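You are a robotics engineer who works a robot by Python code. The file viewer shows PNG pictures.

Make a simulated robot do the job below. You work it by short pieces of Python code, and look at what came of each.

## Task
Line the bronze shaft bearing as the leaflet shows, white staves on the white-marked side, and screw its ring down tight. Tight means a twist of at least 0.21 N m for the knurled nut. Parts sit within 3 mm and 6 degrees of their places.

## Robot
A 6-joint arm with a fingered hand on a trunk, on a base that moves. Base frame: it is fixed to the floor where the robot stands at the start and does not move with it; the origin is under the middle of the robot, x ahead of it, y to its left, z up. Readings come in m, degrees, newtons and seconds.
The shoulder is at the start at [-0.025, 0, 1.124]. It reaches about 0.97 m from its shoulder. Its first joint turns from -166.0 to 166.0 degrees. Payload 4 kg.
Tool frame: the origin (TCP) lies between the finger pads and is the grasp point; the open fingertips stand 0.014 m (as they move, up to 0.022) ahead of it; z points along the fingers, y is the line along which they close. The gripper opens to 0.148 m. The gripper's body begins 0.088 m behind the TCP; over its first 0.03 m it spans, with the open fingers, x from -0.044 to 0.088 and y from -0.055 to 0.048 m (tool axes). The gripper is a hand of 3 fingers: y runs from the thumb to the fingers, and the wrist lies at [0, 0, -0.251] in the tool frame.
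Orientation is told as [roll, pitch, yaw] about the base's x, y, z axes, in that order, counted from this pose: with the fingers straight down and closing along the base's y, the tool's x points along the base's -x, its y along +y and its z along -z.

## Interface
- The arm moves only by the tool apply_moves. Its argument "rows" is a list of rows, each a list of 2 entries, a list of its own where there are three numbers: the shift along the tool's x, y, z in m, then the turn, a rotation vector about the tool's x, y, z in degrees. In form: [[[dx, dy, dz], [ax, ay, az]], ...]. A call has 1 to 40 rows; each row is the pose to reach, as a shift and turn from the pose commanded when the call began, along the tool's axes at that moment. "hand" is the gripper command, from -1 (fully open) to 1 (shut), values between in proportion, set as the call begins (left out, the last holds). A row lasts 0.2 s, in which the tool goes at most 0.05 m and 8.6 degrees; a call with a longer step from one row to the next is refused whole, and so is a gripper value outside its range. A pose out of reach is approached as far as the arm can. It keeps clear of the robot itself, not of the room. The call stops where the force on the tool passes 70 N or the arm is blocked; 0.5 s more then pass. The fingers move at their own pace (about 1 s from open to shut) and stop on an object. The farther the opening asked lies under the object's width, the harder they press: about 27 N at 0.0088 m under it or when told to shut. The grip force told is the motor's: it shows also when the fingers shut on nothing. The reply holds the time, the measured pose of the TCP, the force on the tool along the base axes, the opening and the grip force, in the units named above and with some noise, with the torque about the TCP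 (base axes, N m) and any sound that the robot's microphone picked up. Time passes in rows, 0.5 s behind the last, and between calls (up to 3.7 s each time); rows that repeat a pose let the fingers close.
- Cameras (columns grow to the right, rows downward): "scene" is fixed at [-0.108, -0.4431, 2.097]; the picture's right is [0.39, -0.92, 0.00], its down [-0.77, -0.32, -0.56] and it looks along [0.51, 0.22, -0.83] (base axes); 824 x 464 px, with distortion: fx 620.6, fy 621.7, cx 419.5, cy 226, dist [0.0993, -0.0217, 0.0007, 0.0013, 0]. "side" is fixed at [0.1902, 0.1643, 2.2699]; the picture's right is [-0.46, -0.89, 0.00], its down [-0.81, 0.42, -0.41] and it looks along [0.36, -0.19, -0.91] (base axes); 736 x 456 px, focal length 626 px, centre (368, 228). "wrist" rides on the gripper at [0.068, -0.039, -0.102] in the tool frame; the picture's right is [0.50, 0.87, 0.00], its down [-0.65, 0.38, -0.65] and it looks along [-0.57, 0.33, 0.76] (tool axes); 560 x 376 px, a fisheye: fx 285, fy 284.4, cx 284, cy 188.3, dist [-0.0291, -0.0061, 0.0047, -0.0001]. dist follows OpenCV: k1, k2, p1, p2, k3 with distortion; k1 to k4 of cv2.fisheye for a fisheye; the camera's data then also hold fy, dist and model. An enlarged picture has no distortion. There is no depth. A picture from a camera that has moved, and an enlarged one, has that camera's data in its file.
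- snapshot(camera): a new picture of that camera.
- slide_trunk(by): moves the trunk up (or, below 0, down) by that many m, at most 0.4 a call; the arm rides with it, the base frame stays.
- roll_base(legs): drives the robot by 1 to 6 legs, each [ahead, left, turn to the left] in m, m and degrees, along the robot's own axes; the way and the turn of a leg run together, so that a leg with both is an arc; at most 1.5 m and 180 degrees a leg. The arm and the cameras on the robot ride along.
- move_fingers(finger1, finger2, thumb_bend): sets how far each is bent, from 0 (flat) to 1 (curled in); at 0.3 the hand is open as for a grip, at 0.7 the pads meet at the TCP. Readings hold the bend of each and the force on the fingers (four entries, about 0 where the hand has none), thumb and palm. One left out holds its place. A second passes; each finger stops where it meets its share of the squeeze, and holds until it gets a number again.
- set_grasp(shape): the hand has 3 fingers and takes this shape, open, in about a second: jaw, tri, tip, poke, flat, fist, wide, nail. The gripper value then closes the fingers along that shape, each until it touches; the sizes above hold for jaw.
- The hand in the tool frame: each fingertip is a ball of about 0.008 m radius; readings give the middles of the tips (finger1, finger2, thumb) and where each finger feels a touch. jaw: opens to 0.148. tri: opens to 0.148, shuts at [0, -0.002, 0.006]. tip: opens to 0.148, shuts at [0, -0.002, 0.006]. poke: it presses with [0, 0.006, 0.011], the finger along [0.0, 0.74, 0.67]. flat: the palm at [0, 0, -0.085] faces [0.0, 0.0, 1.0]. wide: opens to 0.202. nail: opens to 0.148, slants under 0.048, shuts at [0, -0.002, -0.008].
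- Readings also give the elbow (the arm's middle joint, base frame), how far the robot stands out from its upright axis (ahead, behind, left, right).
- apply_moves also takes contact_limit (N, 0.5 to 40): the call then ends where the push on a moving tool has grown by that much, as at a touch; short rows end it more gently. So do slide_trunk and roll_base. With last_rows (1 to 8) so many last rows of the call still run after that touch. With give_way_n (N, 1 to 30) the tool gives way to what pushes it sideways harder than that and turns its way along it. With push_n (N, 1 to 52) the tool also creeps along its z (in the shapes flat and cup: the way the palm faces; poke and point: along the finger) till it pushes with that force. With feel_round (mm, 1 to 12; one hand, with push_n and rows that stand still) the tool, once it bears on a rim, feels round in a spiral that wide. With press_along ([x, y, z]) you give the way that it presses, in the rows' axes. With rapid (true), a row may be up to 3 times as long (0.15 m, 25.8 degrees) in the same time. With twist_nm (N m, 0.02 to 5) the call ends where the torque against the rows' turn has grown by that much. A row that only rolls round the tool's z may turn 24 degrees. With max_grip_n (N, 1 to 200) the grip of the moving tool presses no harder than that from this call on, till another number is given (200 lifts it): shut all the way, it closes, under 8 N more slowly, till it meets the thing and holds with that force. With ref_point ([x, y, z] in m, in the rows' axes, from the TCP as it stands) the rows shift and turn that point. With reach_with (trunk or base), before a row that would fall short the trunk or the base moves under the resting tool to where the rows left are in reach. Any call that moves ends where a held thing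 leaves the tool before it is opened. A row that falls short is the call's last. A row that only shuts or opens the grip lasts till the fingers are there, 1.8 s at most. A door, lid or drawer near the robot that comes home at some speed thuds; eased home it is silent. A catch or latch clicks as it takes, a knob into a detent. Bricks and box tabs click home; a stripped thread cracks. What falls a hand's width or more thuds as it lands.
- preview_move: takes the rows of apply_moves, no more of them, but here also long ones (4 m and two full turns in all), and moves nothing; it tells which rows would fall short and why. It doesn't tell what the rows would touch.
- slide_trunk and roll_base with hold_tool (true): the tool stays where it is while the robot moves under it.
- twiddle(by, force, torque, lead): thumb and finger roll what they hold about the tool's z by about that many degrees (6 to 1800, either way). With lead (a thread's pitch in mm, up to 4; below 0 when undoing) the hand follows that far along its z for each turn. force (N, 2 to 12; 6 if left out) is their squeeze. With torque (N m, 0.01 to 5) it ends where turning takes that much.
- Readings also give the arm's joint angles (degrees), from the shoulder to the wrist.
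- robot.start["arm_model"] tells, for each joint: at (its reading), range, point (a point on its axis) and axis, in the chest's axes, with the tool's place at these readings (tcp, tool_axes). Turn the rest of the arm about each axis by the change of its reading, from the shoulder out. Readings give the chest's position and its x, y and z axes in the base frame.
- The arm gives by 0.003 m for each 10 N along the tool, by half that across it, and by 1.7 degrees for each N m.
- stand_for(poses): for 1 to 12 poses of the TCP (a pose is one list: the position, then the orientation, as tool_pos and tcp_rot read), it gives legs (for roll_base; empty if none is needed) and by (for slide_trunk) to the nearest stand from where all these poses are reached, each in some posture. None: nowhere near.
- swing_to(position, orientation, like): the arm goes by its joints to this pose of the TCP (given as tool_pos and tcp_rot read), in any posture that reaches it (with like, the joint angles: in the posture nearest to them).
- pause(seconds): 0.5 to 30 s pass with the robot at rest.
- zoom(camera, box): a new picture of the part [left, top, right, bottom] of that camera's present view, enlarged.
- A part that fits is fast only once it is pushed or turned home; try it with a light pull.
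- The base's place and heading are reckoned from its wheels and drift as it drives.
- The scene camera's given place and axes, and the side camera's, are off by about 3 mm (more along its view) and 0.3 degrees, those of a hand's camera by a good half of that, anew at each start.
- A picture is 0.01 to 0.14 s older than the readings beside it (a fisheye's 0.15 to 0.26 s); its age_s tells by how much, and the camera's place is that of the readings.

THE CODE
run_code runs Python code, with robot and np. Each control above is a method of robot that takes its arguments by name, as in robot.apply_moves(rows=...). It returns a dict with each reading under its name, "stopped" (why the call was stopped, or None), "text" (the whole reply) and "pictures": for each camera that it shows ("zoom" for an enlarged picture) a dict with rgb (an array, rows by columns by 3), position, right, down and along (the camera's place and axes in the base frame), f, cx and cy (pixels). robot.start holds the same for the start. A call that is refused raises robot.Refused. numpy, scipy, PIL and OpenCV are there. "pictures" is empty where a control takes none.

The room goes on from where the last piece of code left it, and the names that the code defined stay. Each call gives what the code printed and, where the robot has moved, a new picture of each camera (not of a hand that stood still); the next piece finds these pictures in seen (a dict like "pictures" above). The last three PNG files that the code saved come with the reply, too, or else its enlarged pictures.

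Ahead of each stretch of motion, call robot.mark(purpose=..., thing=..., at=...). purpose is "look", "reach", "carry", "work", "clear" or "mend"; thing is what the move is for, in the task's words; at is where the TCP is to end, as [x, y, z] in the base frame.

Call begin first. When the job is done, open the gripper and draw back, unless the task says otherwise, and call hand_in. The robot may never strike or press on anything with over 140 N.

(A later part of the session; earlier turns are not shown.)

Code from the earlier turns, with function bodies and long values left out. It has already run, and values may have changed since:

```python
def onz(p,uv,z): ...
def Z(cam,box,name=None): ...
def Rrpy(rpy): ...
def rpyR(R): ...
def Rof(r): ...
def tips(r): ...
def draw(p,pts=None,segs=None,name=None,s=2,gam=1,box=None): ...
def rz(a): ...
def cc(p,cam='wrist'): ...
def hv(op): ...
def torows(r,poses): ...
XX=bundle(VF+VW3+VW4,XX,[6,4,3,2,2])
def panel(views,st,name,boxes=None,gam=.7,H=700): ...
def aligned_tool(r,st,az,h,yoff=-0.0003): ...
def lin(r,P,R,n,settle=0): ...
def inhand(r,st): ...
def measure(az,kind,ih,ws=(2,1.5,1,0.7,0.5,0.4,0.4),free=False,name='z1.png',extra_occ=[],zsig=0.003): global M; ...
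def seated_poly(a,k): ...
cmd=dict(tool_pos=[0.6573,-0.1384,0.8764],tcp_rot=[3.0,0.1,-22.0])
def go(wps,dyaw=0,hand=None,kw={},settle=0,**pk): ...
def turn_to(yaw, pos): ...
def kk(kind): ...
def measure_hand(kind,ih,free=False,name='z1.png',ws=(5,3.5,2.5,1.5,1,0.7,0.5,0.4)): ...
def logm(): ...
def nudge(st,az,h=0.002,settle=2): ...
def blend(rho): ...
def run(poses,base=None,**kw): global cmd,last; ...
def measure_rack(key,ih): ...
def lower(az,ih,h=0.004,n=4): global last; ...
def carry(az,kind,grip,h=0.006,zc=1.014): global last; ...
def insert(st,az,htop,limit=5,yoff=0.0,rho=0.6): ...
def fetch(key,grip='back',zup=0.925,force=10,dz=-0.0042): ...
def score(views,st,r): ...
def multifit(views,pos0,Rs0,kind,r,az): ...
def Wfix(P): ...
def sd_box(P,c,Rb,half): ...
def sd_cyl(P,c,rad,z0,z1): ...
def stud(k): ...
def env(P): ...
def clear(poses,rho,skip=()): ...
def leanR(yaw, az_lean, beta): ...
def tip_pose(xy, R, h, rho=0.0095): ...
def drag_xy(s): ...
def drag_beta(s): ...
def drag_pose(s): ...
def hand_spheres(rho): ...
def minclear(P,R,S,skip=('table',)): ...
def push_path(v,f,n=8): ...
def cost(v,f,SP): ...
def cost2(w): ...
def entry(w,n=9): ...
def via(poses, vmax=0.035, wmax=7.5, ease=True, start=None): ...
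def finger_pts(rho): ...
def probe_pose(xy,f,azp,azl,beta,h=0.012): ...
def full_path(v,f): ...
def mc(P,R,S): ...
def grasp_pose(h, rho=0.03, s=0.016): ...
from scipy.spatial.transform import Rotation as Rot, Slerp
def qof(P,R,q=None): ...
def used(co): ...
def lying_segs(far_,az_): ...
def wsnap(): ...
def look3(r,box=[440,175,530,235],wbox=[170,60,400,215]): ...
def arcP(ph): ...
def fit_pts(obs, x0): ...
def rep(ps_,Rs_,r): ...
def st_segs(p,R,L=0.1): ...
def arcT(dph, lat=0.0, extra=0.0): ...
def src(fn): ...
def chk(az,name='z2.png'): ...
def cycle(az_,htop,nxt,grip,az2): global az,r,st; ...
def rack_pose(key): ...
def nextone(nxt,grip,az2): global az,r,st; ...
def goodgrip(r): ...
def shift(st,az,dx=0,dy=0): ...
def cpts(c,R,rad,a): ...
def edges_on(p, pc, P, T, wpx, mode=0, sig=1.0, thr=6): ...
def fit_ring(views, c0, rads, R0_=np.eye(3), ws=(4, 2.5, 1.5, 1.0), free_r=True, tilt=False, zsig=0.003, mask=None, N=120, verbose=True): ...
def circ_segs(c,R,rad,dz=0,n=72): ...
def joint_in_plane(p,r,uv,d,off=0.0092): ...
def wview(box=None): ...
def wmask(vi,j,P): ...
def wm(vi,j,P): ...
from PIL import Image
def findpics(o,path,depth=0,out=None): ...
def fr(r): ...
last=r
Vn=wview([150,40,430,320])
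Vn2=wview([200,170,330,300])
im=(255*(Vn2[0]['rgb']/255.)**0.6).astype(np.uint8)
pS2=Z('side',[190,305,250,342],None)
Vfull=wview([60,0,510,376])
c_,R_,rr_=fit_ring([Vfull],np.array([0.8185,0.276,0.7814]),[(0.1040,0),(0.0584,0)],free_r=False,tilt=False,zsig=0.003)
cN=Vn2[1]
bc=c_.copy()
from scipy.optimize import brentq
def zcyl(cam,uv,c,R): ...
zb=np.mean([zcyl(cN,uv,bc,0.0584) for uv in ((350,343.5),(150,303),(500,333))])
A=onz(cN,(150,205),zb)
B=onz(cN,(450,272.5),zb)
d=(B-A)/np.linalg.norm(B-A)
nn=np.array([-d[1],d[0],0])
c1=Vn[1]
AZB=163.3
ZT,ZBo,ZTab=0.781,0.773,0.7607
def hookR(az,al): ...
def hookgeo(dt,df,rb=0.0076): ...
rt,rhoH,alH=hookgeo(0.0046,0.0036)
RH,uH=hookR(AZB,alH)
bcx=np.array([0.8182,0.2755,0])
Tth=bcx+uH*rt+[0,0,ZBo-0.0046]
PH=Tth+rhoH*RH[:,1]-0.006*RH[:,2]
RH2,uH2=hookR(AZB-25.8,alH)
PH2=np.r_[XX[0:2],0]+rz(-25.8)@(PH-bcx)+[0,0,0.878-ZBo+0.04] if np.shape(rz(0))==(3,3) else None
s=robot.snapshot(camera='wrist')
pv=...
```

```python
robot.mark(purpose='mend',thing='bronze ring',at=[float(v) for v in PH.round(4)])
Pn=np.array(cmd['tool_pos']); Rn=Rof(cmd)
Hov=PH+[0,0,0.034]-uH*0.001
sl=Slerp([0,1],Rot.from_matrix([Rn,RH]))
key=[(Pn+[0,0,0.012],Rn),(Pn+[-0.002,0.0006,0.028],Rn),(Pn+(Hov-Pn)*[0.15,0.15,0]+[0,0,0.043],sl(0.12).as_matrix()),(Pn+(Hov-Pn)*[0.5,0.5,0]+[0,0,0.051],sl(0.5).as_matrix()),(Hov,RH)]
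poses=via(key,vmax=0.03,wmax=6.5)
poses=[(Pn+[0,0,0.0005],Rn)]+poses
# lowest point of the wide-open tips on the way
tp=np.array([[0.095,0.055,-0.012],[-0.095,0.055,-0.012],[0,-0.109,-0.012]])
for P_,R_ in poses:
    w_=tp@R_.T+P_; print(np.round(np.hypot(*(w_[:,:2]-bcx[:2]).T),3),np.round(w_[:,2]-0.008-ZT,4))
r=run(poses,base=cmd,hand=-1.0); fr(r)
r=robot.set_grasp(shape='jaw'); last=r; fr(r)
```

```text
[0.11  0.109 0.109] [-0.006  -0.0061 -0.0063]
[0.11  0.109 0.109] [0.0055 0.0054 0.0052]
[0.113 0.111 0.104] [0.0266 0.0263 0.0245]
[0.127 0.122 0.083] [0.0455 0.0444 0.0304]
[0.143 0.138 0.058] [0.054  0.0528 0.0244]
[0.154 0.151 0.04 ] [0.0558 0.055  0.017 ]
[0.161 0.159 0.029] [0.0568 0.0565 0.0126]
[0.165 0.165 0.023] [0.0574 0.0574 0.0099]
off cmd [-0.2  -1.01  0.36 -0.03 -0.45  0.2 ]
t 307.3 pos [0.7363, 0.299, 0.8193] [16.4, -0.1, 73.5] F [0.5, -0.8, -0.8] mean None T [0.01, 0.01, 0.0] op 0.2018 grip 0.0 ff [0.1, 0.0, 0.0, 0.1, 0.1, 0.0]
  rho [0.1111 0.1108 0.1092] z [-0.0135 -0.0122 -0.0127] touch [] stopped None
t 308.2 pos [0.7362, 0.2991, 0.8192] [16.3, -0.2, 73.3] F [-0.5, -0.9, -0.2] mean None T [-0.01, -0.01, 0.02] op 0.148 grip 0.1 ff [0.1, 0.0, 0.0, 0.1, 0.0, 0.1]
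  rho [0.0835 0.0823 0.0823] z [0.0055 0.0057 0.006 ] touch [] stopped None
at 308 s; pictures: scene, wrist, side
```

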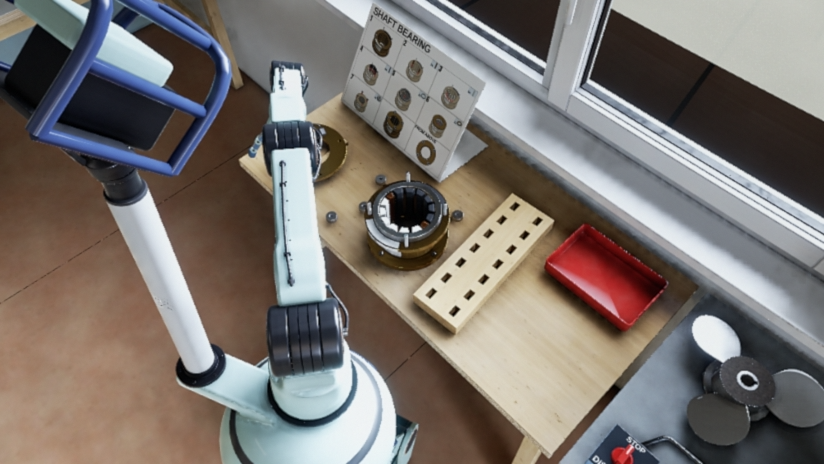

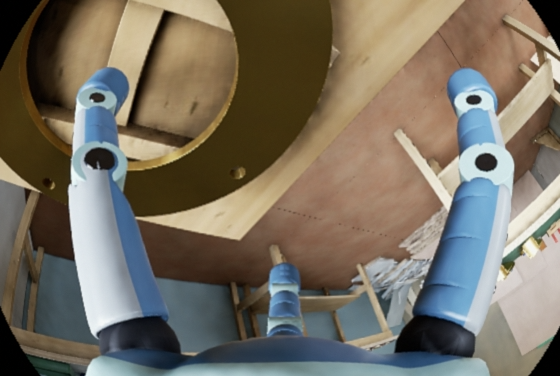

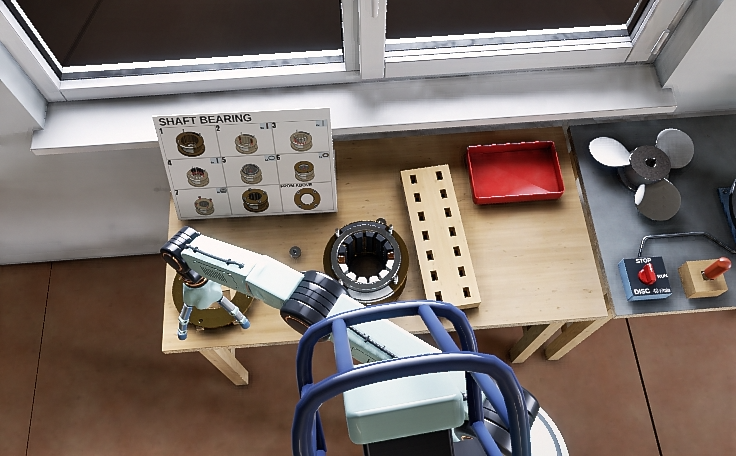

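```python
Vh=wview([0,0,340,260])
c_,R_,rr_=fit_ring([Vh],bc,[(0.1040,0),(0.0584,0)],free_r=False,tilt=False,zsig=0.003,mask=None)
print('implied TCP',Vh[0]['position']-Rof(last)@np.array([0.068,-0.039,-0.102]),cmd)
pS=Z('side',[160,240,270,340],None); VS=(pS,cc(pS,'side'))
fit_ring([VS],np.array([0.8182,0.277,0.781]),[(0.1040,0),(0.0584,0)],free_r=False,tilt=False,zsig=1e-6)
draw(Vh[1],segs=circ_segs(c_,R_,0.104)+circ_segs(c_,R_,0.0584),name='/tmp/w.png') if isinstance(circ_segs(c_,R_,0.1),list) else None
def jaw(rho,z=0.006): return np.array([[0.866*rho,0.5*rho,z],[-0.866*rho,0.5*rho,z],[0,-rho,z]])
for rho in (0.042,0.0373):
    w_=jaw(rho)@RH.T+PH-uH*0.0005
    print(rho,np.hypot(*(w_[:,:2]-bcx[:2]).T).round(4),w_[:,2].round(4),((w_[:,:2]-bcx[:2])@np.array([-uH[1],uH[0]])).round(4))
```

```text
ring [0.8192 0.2754 0.7821] tilt [-0. -0.] radii [0.104  0.0584] [(67, 0.15), (90, 0.15)]
implied TCP [0.7384 0.3003 0.8193] {'tool_pos': array([0.7365, 0.2999, 0.819 ]), 'tcp_rot': array([16.7722, -0.0151, 73.33  ])}
ring [0.8183 0.2769 0.781 ] tilt [-0.  0.] radii [0.104  0.0584] [(50, 0.16), (42, 0.13)]
0.042 [0.1136 0.1136 0.0473] [0.7853 0.7853 0.767 ] [ 0.0364 -0.0364  0.    ]
0.0373 [0.1102 0.1102 0.0518] [0.7846 0.7846 0.7684] [ 0.0323 -0.0323 -0.    ]
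at 308 s; pictures: w.png
```

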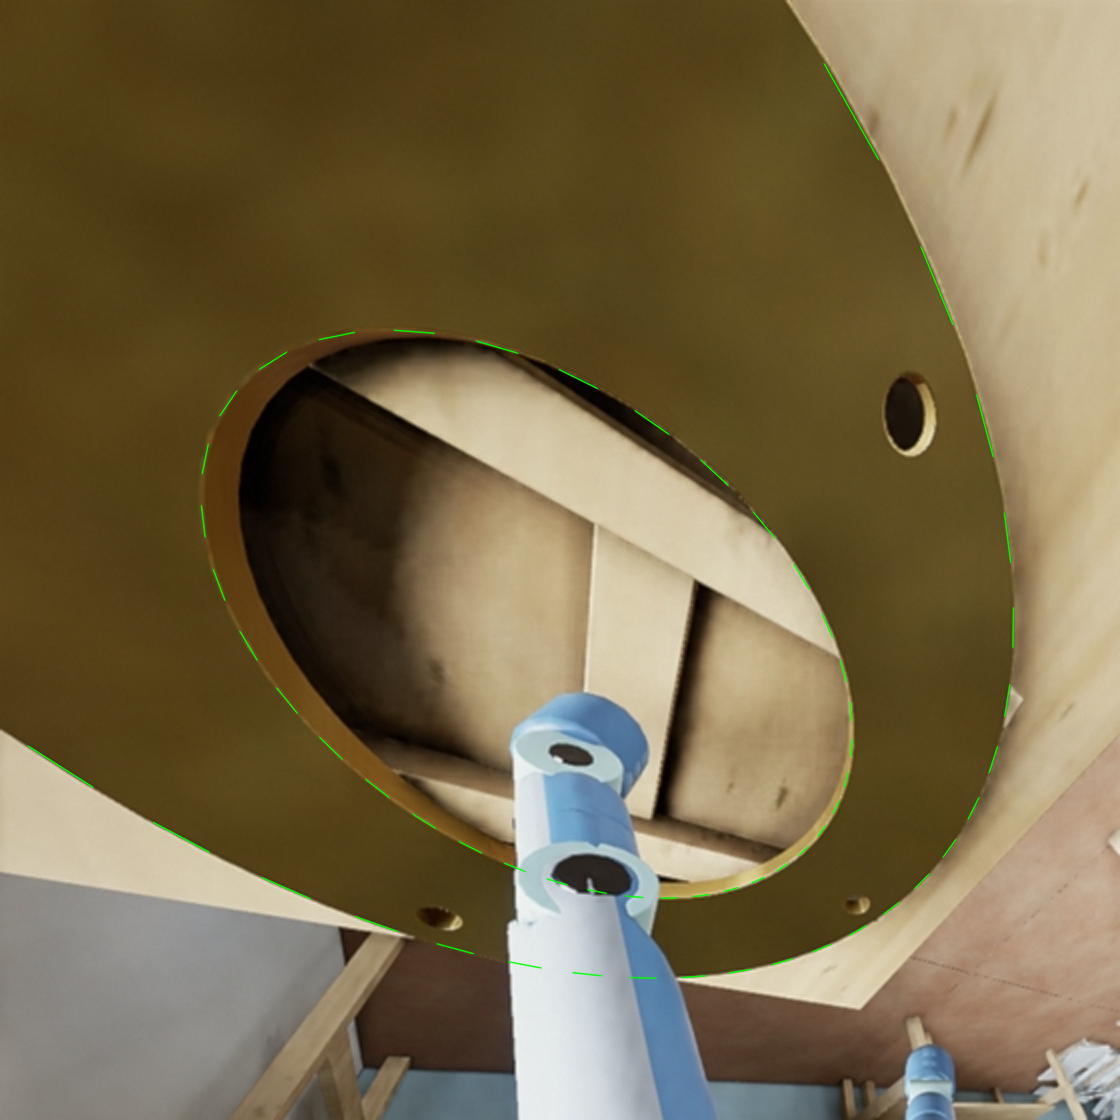

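```python
bcx=np.array([0.8177,0.2753,0])
PH=bcx+uH*rt+[0,0,ZBo-0.0046]+rhoH*RH[:,1]-0.006*RH[:,2]
Pe=PH-uH*0.0003
P0=np.array(cmd['tool_pos'])
hs_=[0.033,0.031,0.027,0.022,0.017,0.012,0.008,0.005,0.003,0.0015,0.0003,-0.0008]
poses=[]
for i,h in enumerate(hs_):
    f=min(1,(i+1)/3)
    poses.append((np.r_[P0[:2]+(Pe[:2]-P0[:2])*f,Pe[2]+h],RH))
r=run(poses,base=cmd,hand=hv(0.068),contact_limit=5); fr(r); print(cmd)
w_=tips(r); print(np.hypot(*(w_[:,:2]-bcx[:2]).T).round(4),w_[:,2].round(4))
p=wsnap(); Image.fromarray(p['rgb']).resize((1120,752),Image.LANCZOS).save('/tmp/w.png')
```

```text
off cmd [ 0.97 -1.81  2.06 -0.32 -0.36 -0.1 ]
t 311.1 pos [0.7363, 0.2982, 0.7862] [16.4, 0.2, 73.2] F [0.2, -0.5, 3.7] mean None T [-0.03, -0.15, -0.03] op 0.0675 grip 0.1 ff [0.0, 0.0, 0.1, 0.0, 4.0, 0.0]
  rho [0.0424 0.0424 0.0419] z [0.0062 0.0064 0.005 ] touch [None, None, (0.0438, 0.0134)] stopped None
{'tool_pos': array([0.7355, 0.2997, 0.7845]), 'tcp_rot': array([16.7722,  0.03  , 73.2851])}
[0.1136 0.1127 0.0458] [0.7865 0.7861 0.7696]
at 311 s; pictures: scene, wrist, side, w.png
```

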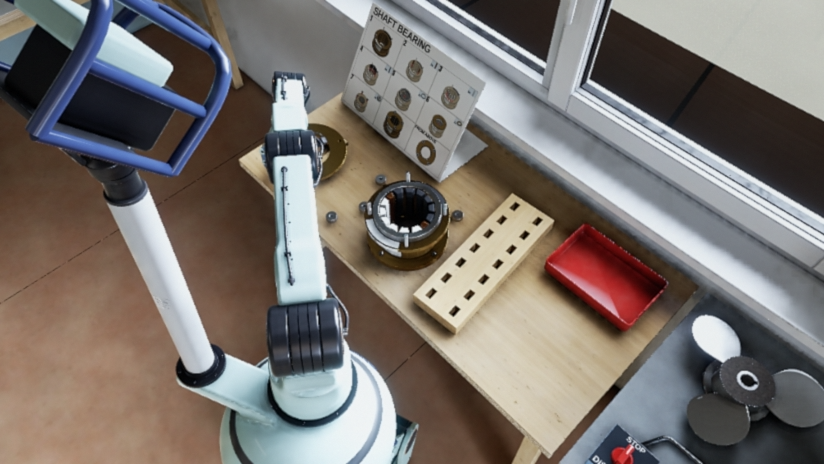

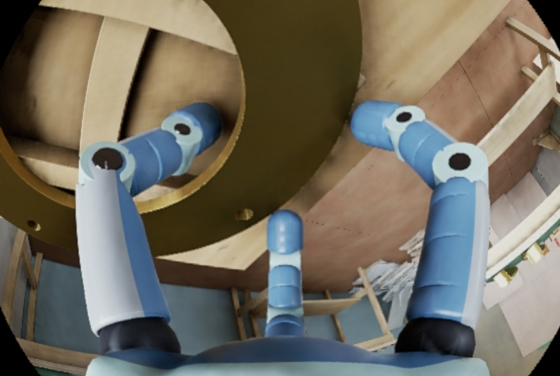

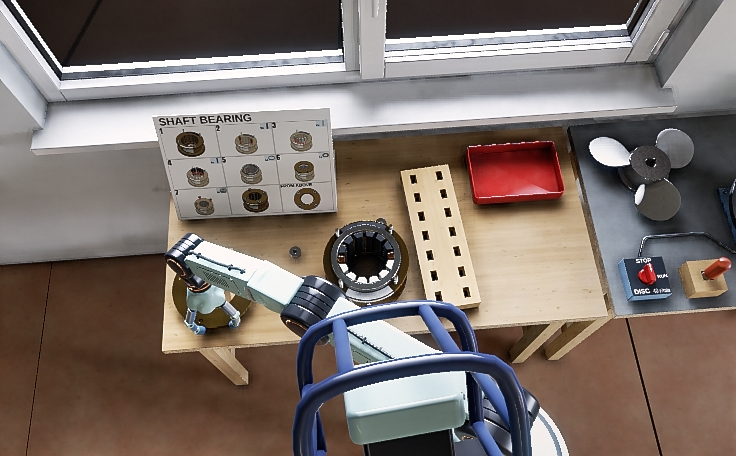

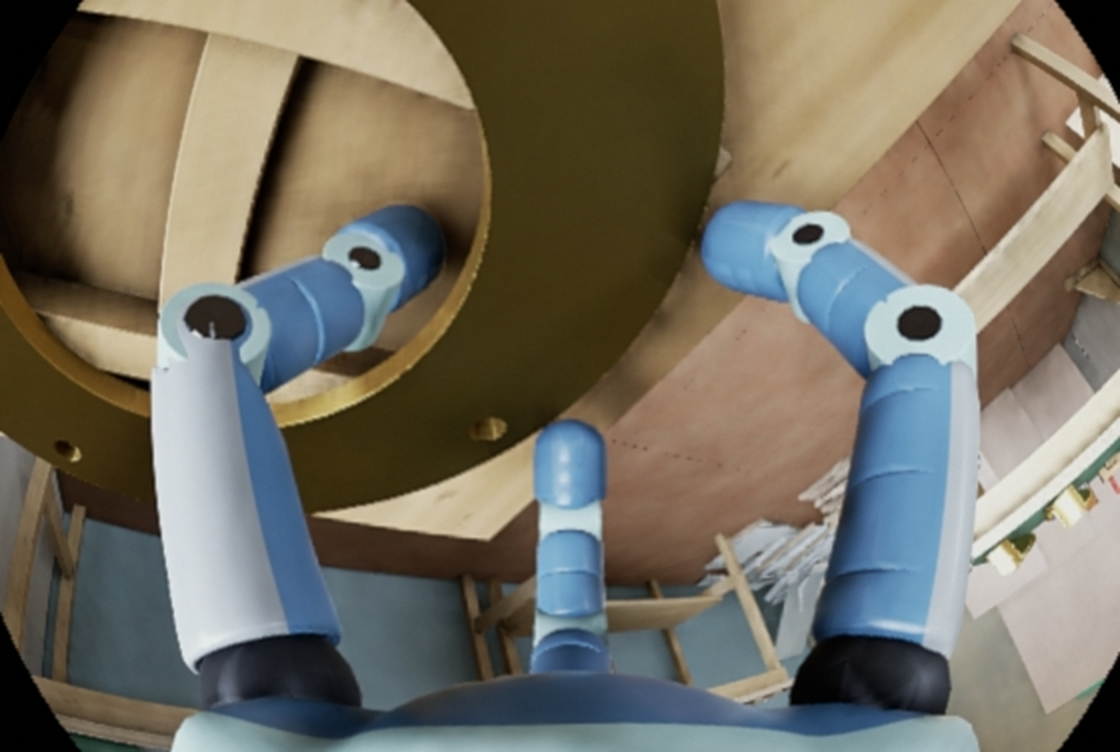

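```python
Pn=np.array(cmd['tool_pos']); Rn=Rof(cmd)
th=Pn+Rn@np.array([0,-0.038,0.006])
RH1,_=hookR(AZB,alH+1.0)
P1=th+uH*0.0012-RH1@np.array([0,-0.038,0.006])
r=run([(P1,RH1)]*5,base=cmd,hand=hv(0.0495)); fr(r); print(cmd)
def contacts(r):
    R_=Rof(r); P_=np.array(r['tool_pos']); ft=np.array(r['fingertips'])
    for nm,t,c in zip(('f1','f2','th'),ft,r.get('touch',[None]*3)):
        if c is None: print(nm,'no touch',(R_@t+P_).round(4)); continue
        v=R_@(np.array(c)-t); print(nm,'tip',(R_@t+P_).round(4),'touch',(R_@np.array(c)+P_).round(4),'elev',round(float(np.degrees(np.arctan2(v[2],np.hypot(v[0],v[1])))),1),'len',round(float(np.linalg.norm(v))*1000,1))
contacts(r)
p=wsnap(); Image.fromarray(p['rgb']).resize((1120,752),Image.LANCZOS).save('/tmp/w.png')
```

```text
off cmd [ 0.08  1.92  0.51  0.26  0.51 -0.1 ]
t 312.6 pos [0.7347, 0.3019, 0.7856] [18.4, -0.1, 73.2] F [1.2, 1.2, 3.9] mean [1.34, 0.43, 3.68] T [0.11, 0.29, -0.04] op 0.0498 grip 8.1 ff [11.7, 12.4, 0.0, 0.1, 15.7, 0.0]
  rho [0.0253 0.026  0.0354] z [0.0031 0.0032 0.006 ] touch [(0.0223, 0.0098), (0.0237, 0.0096), (0.0314, 0.0027)] stopped None
{'tool_pos': array([0.7346, 0.3003, 0.7852]), 'tcp_rot': array([17.9221, -0.0151, 73.2851])}
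f1 tip [0.7129 0.2889 0.788 ] touch [0.7143 0.2896 0.7806] elev -78.6 len 7.6
f2 tip [0.7241 0.3258 0.7879] touch [0.7258 0.3254 0.7806] elev -76.4 len 7.5
th tip [0.7651 0.2929 0.7687] touch [0.7626 0.2941 0.7731] elev 57.5 len 5.2
at 313 s; pictures: scene, wrist, side, w.png
```

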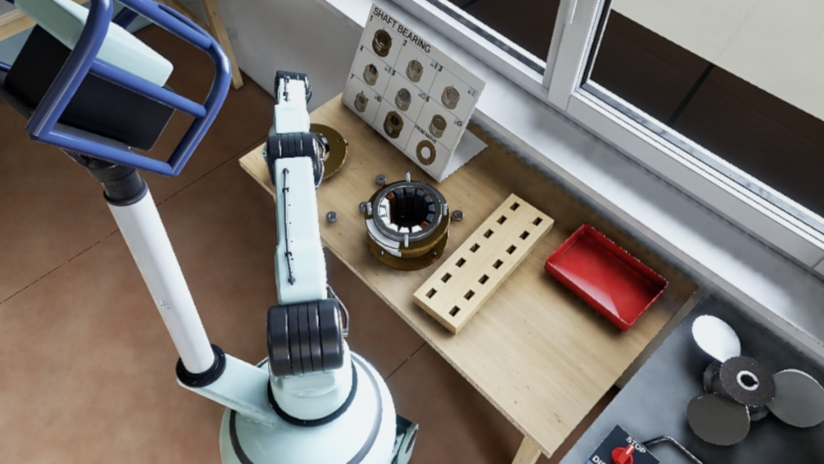

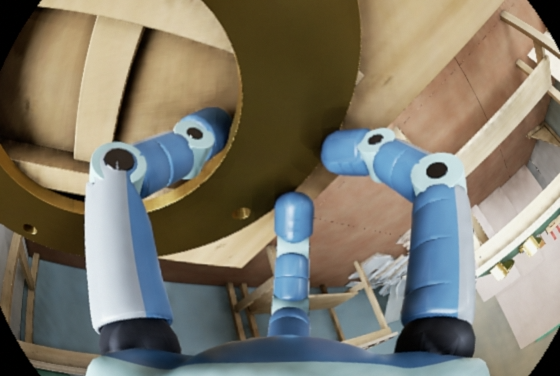

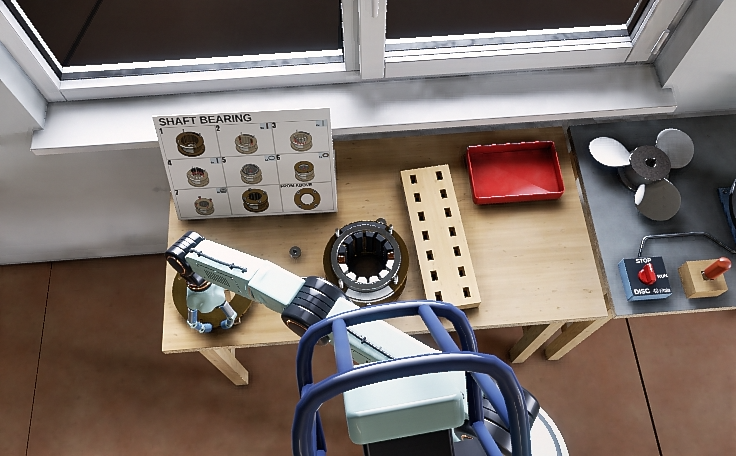

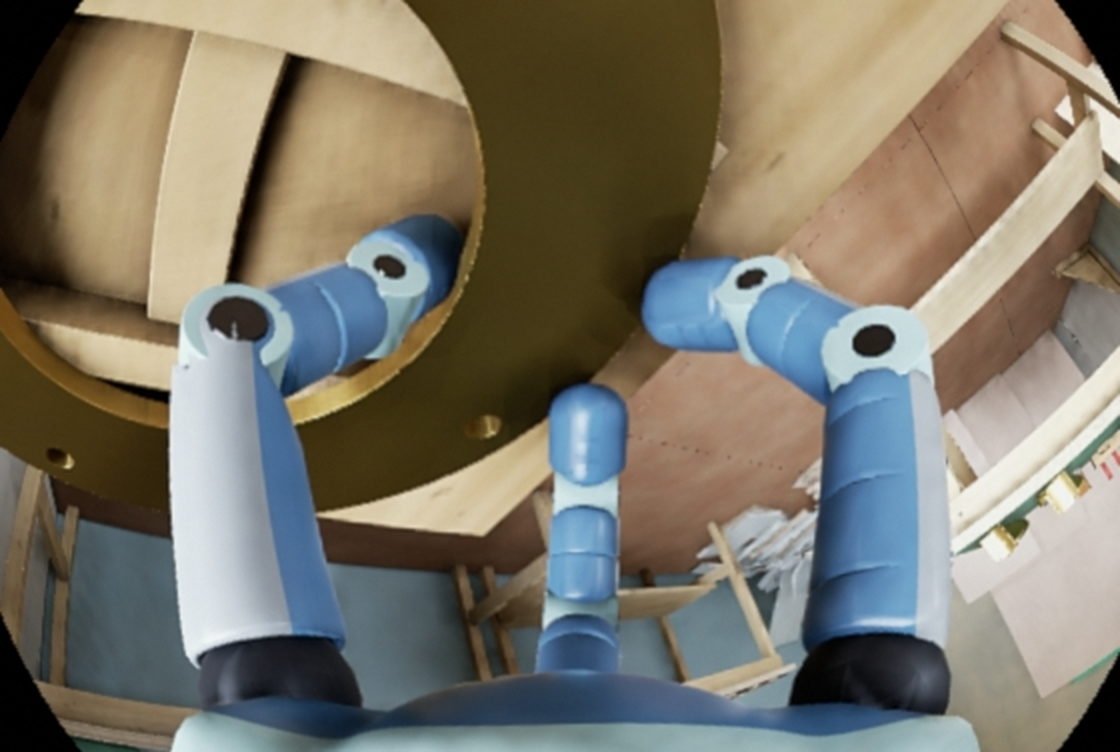

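```python
robot.mark(purpose='carry',thing='bronze ring',at=[0.617,-0.023,0.905])
Pn=np.array(cmd['tool_pos']); Rn=Rof(cmd)
poses=[(Pn+[0,0,d],Rn) for d in (0.001,0.0025,0.004,0.006,0.008,0.008,0.008)]
r=run(poses,base=cmd); fr(r); contacts(r)
p=wsnap(); Image.fromarray(p['rgb']).resize((1120,752),Image.LANCZOS).save('/tmp/w.png')
Vh=wview([0,0,370,270])
c_,R_,rr_=fit_ring([Vh],np.array([0.8177,0.2753,0.785]),[(0.1040,0),(0.0584,0)],free_r=False,tilt=True,zsig=0.005,ws=(6,4,2.5,1.5,1.0))
draw(Vh[1],segs=circ_segs(c_,R_,0.104)+circ_segs(c_,R_,0.0584),name='/tmp/w2.png')
Z('scene',[290,105,370,195],'/tmp/c.png')
```

```text
STOPPED stopped in row 7: the held thing left the tool; the commanded pose is now the measured one
off cmd [ 3.27 -1.57  0.53 -0.05 -0.11  0.01]
t 314.9 pos [0.7379, 0.2987, 0.7937] [17.8, 0.0, 73.3] F [3.6, -0.5, -1.2] mean [2.52, -0.43, -5.21] T [0.01, -0.01, 0.03] op 0.0417 grip 9.4 ff [0.1, 0.1, 0.1, 0.0, 4.6, 0.1]
  rho [0.019  0.018  0.0281] z [0.0025 0.0018 0.0051] touch [None, None, (0.022, 0.0069)] stopped stopped in row 7: the held thing left the tool; the commanded pose is now the measured one
f1 no touch [0.7239 0.2856 0.7942]
f2 no touch [0.7333 0.3162 0.7948]
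th tip [0.7623 0.2924 0.7803] touch [0.7557 0.2924 0.7804] elev 1.3 len 6.6
ring [0.81   0.277  0.7822] tilt [-0.34 -0.13] radii [0.104  0.0584] [(53, 0.13), (87, 0.14)]
at 315 s; pictures: scene, wrist, side, w.png, w2.png, c.png
```

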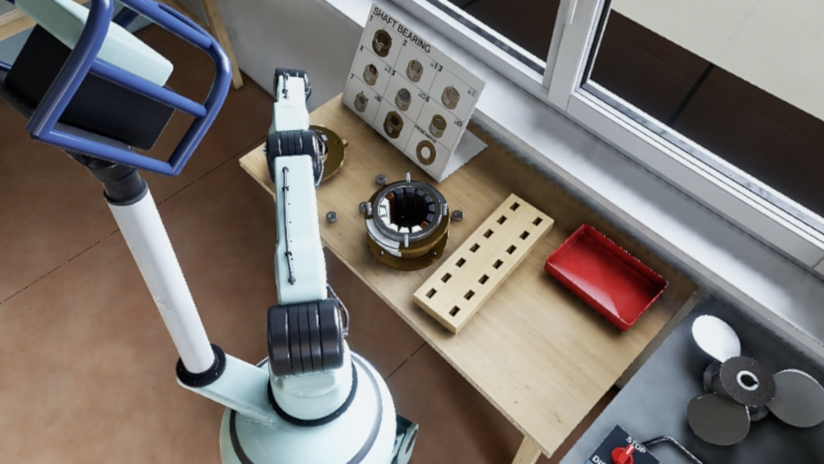

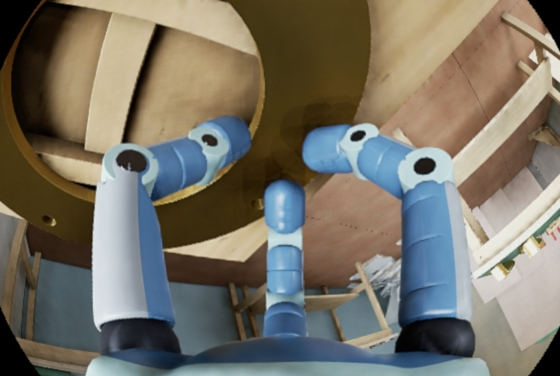

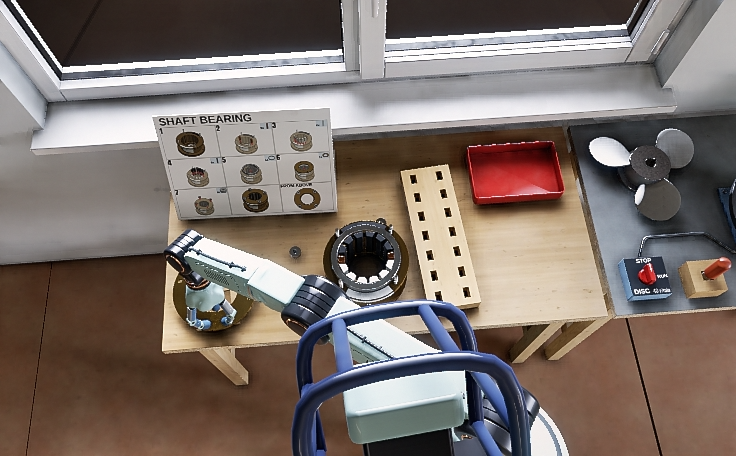

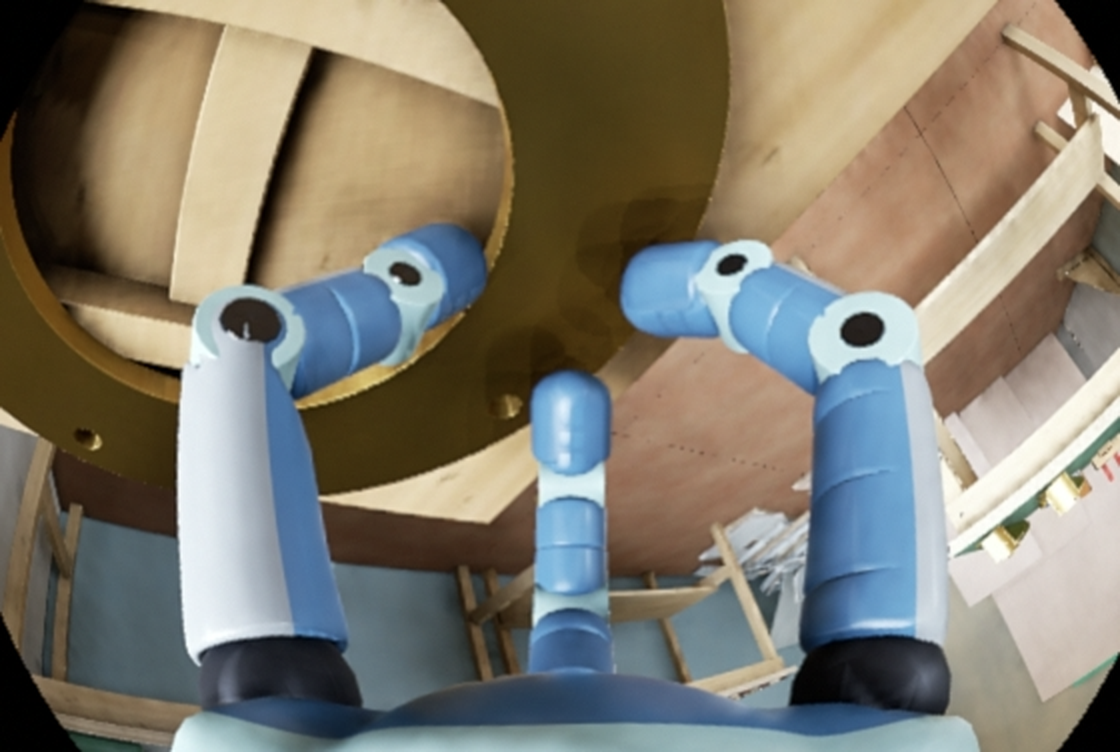

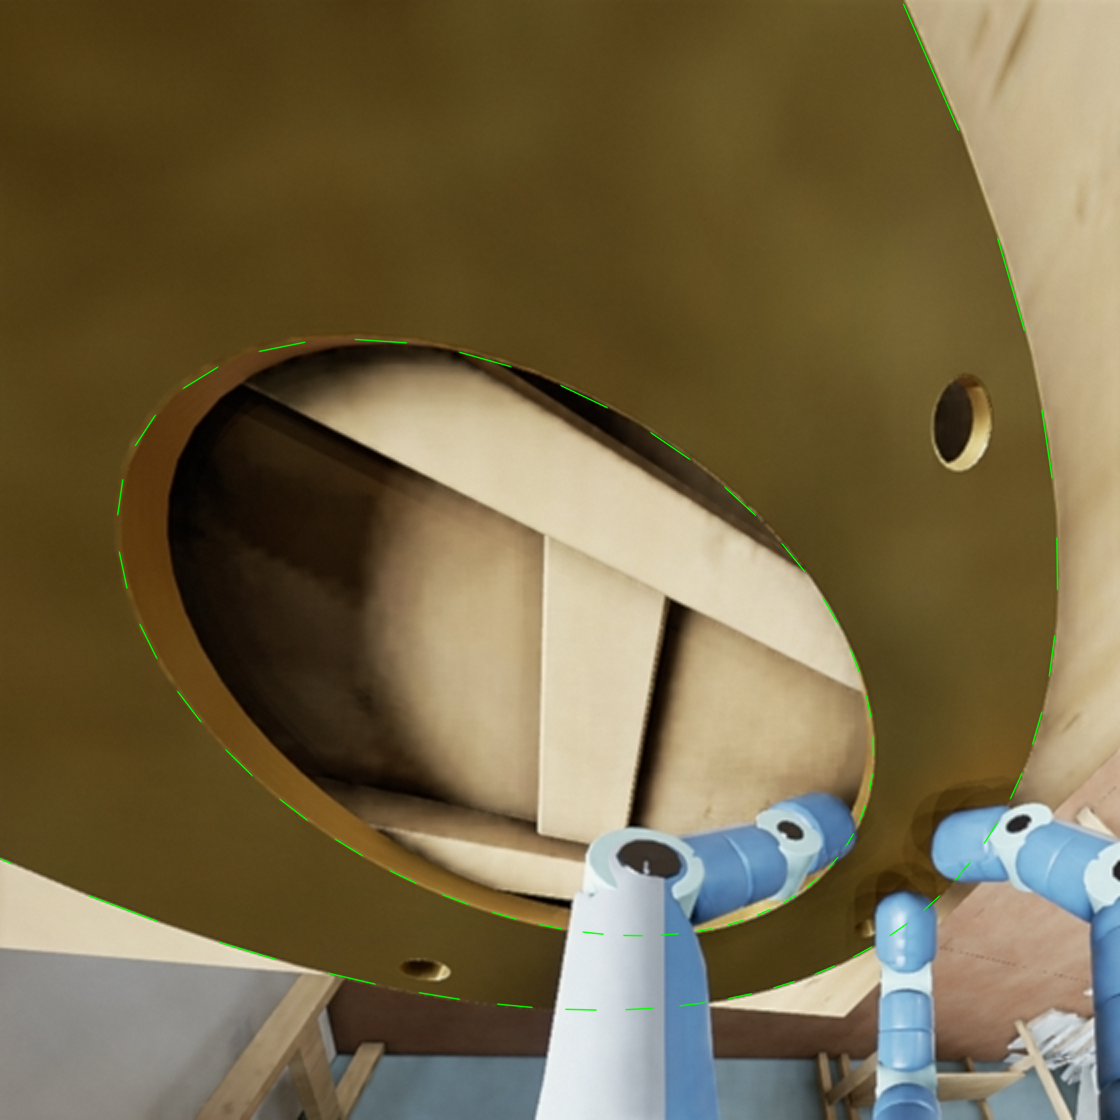

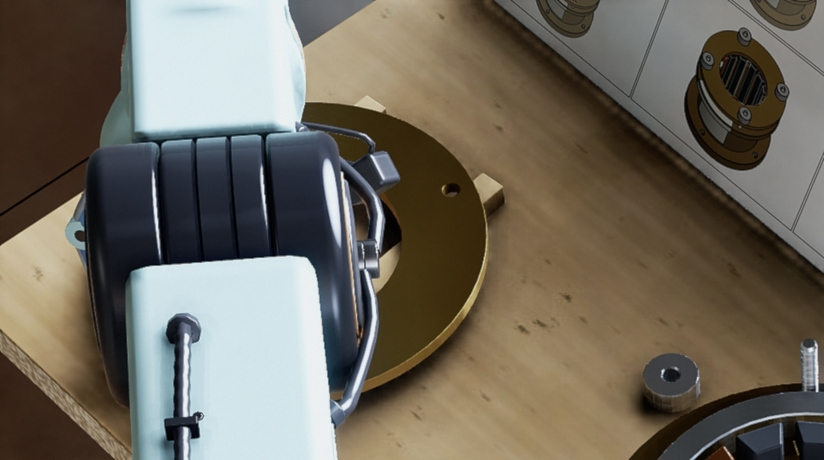

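```python
pS=Z('side',[160,245,270,345],'/tmp/s.png'); VS=(pS,cc(pS,'side'))
cS,_,_=fit_ring([VS],np.array([0.8105,0.279,0.781]),[(0.1040,0),(0.0584,0)],free_r=False,tilt=False,zsig=1e-6)
c_,R_,rr_=fit_ring([Vh],np.array([0.81,0.277,0.782]),[(0.1040,0),(0.0584,0)],free_r=False,tilt=False,zsig=0.003)
print('implied TCP',Vh[0]['position']-Rof(last)@np.array([0.068,-0.039,-0.102]),cmd)
for uv in ((962/2,422/2),(426/2,968/2)):
    h=onz(Vh[1],uv,c_[2])-c_; print('hole',np.hypot(h[0],h[1]),np.degrees(np.arctan2(h[1],h[0]))%90)
nH=np.array([np.cos(np.radians(73.3)),np.sin(np.radians(73.3)),0])
for uv in ((245/2,385/2),(545/2,535/2),(860/2,690/2),(520/2,372/2),(780/2,548/2),(400/2,833/2)):
    print('bar edge lateral',((onz(Vh[1],uv,c_[2]-0.008)-c_)@nH).round(4))
pw_,cw_=wview(None)
for nm,d,uvs in (('thumb',np.array([0,-1.,0]),[(125,160.5),(201.5,137)]),('f1',np.array([0.866,0.5,0]),[(431,164),(365.5,132)])):
    for uv in uvs: print(nm,uv,joint_in_plane(cw_,last,uv,d))
print(last['fingertips'])
```

```text
ring [0.8108 0.2782 0.781 ] tilt [-0.  0.] radii [0.104  0.0584] [(62, 0.14), (46, 0.21)]
ring [0.8101 0.2769 0.7821] tilt [-0. -0.] radii [0.104  0.0584] [(53, 0.15), (88, 0.1)]
implied TCP [0.7376 0.3005 0.7942] {'tool_pos': array([0.7379, 0.2987, 0.7937]), 'tcp_rot': array([17.8,  0. , 73.3])}
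hole 0.09183047826852053 48.58804207055542
hole 0.09020762572760672 48.27584539060491
bar edge lateral -0.0372
bar edge lateral -0.037
bar edge lateral -0.037
bar edge lateral -0.055
bar edge lateral -0.0537
bar edge lateral 0.038
thumb (125, 160.5) [ 0.0584 -0.0422]
thumb (201.5, 137) [ 0.04   -0.0154]
f1 (431, 164) [ 0.0544 -0.0411]
f1 (365.5, 132) [ 0.04   -0.0115]
[[0.0166, 0.0093, 0.0025], [-0.0154, 0.0093, 0.0018], [-0.001, -0.0281, 0.0051]]
at 315 s; pictures: s.png
```

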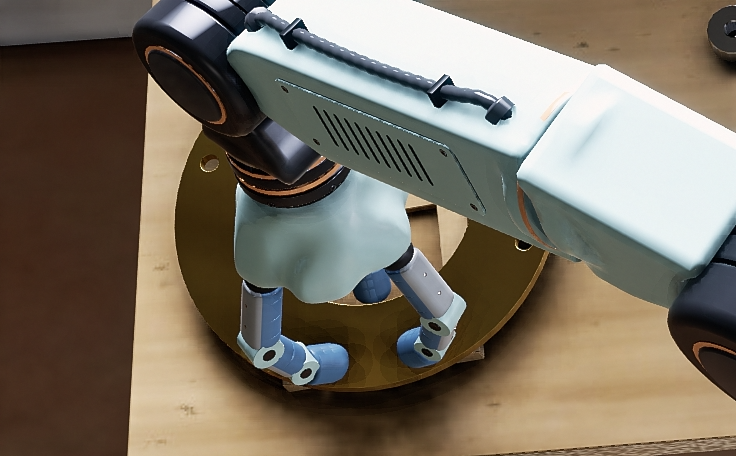

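```python
C0r=np.array([0.8103,0.2773,0]); YI=43.3; RI=Rrpy([0,0,YI])
robot.mark(purpose='mend',thing='bronze ring',at=[0.8103,0.2773,0.789])
Pn=np.array(cmd['tool_pos']); Rn=Rof(cmd)
sl=Slerp([0,1],Rot.from_matrix([Rn,RI]))
PI=C0r+[0,0,0.789]
def mid(f,z): return np.r_[Pn[:2]+(PI[:2]-Pn[:2])*f,z]
key=[(mid(0.03,0.799),Rn),(mid(0.15,0.808),sl(0.15).as_matrix()),(mid(0.5,0.812),sl(0.55).as_matrix()),(mid(0.88,0.808),sl(0.92).as_matrix()),(mid(1,0.799),RI),(PI,RI)]
poses=via(key,vmax=0.02,wmax=6.5)
def ringclear(poses,rho,c):
    out=[]
    for P_,R_ in poses:
        w_=jaw(rho)@R_.T+P_; rr=np.hypot(*(w_[:,:2]-c[:2]).T)
        dr=np.maximum(np.maximum(0.0584-rr,rr-0.104),0); dz=np.maximum(w_[:,2]-0.7818,0)
        out.append(np.round((np.hypot(dr,dz)-0.0083)*1000,1))
    return np.array(out)
print(ringclear(poses,0.042,C0r).T)
r=run(poses,base=cmd,hand=hv(0.068)); fr(r); contacts(r); print(cmd)
pw_,cw_=wview(None); Image.fromarray(pw_['rgb']).resize((1120,752),Image.LANCZOS).save('/tmp/w.png')
```

```text
[[10.9 18.  18.9 19.6 16.5 14.2 11.5  9.1  8.1]
 [10.8 17.2 17.6 18.1 16.2 17.  12.5  9.1  8.1]
 [16.5 26.7 38.1 41.8 33.7 23.7 13.6  9.1  8.1]]
off cmd [-1.3   1.8   0.1   0.    0.14 -0.  ]
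t 317.4 pos [0.809, 0.2791, 0.7891] [0.1, 0.1, 43.3] F [1.4, -0.3, 2.9] mean None T [0.06, -0.02, 0.01] op 0.0686 grip 0.1 ff [0.0, 2.4, 0.1, 0.0, 0.1, 0.0]
  rho [0.0416 0.0412 0.042 ] z [0.0062 0.006  0.0061] touch [None, (0.0408, 0.0144), None] stopped None
f1 no touch [0.7686 0.2692 0.783 ]
f2 tip [0.8221 0.3181 0.7831] touch [0.8207 0.3182 0.7747] elev -80.3 len 8.5
th no touch [0.838  0.2487 0.7829]
{'tool_pos': array([0.8101, 0.2776, 0.789 ]), 'tcp_rot': array([ 0.015,  0.015, 43.3  ])}
at 317 s; pictures: scene, wrist, side, w.png
```

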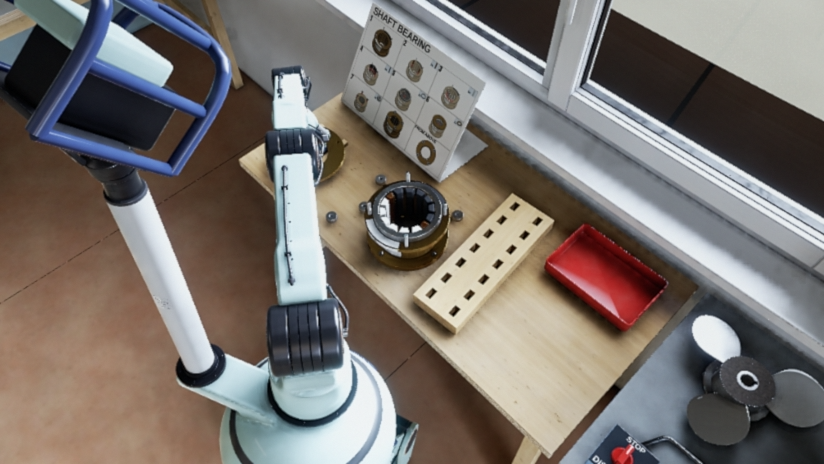

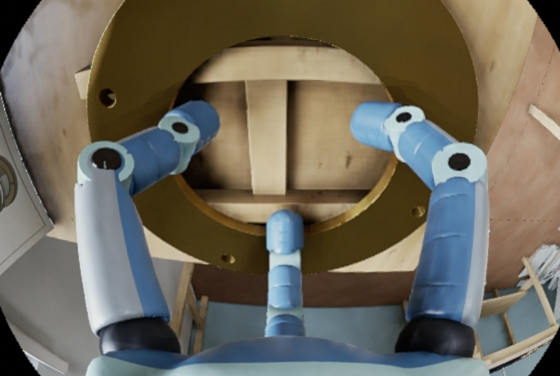

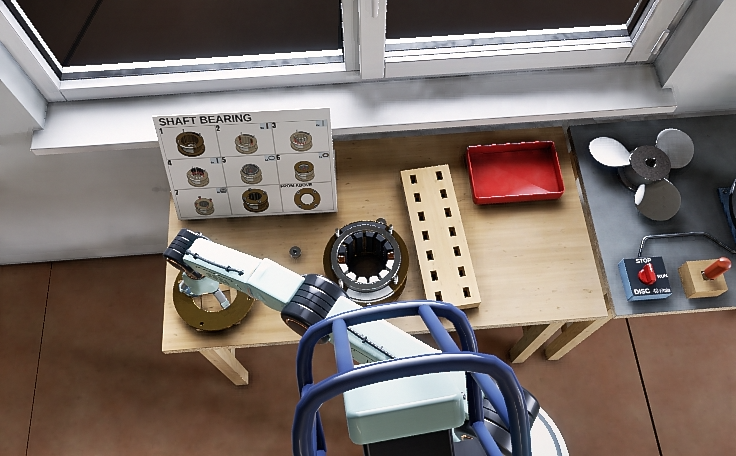

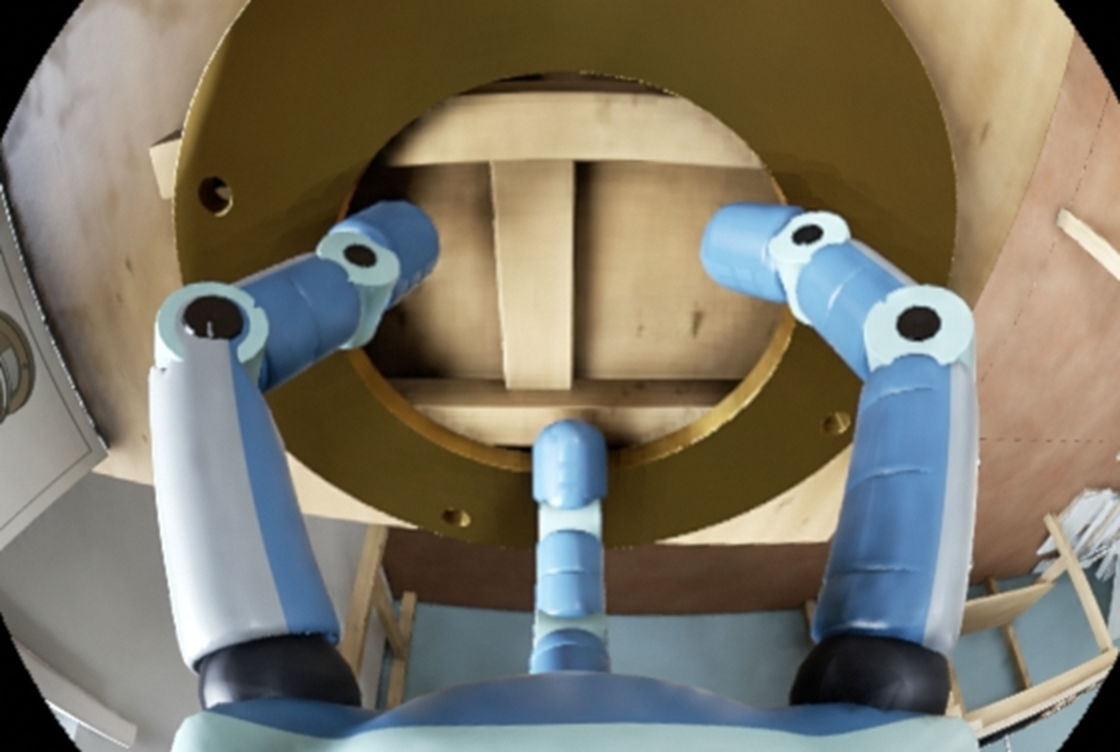

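```python
robot.mark(purpose='mend',thing='bronze ring',at=[float(v) for v in (C0r+nH*0.021+[0,0,0.782]).round(4)])
Pn=np.array(cmd['tool_pos'])
ds=[0.002,0.006,0.011,0.016,0.021,0.0255,0.0285,0.0295]
poses=[(np.r_[Pn[:2]+nH[:2]*d,0.7902],RI) for d in ds]
r=run(poses,base=cmd); fr(r); contacts(r); print(cmd)
Vh=wview([80,0,490,330])
c_,R_,rr_=fit_ring([Vh],C0r+nH*0.021+[0,0,0.7825],[(0.1040,0),(0.0584,0)],free_r=False,tilt=False,zsig=0.003,ws=(6,4,2.5,1.5,1.0))
print('lateral',(c_-C0r)@nH,'implied TCP',Vh[0]['position']-Rof(last)@np.array([0.068,-0.039,-0.102]))
draw(Vh[1],segs=circ_segs(c_,R_,0.104)+circ_segs(c_,R_,0.0584),name='/tmp/w2.png')
```

```text
off cmd [-2.88 -8.63  0.2   0.14 -0.15 -0.1 ]
t 319.1 pos [0.8157, 0.2972, 0.7904] [0.0, -0.2, 43.2] F [-1.0, -5.7, 1.8] mean None T [0.07, 0.01, -0.01] op 0.0672 grip 0.0 ff [0.1, 7.2, 0.1, 0.0, 0.0, 0.0]
  rho [0.0416 0.0369 0.042 ] z [0.0062 0.0049 0.0061] touch [None, (0.0429, 0.009), None] stopped None
f1 no touch [0.7753 0.2874 0.7841]
f2 tip [0.8273 0.3322 0.7856] touch [0.825  0.3391 0.7815] elev -29.4 len 8.3
th no touch [0.8447 0.2668 0.7843]
{'tool_pos': array([0.8181, 0.3045, 0.7902]), 'tcp_rot': array([-0.   , -0.03 , 43.285])}
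ring [0.8185 0.2952 0.7806] tilt [-0.  0.] radii [0.104  0.0584] [(18, 0.45), (31, 0.32)]
lateral 0.019470760572791058 implied TCP [0.8152 0.2979 0.7895]
at 319 s; pictures: scene, wrist, side, w2.png
```

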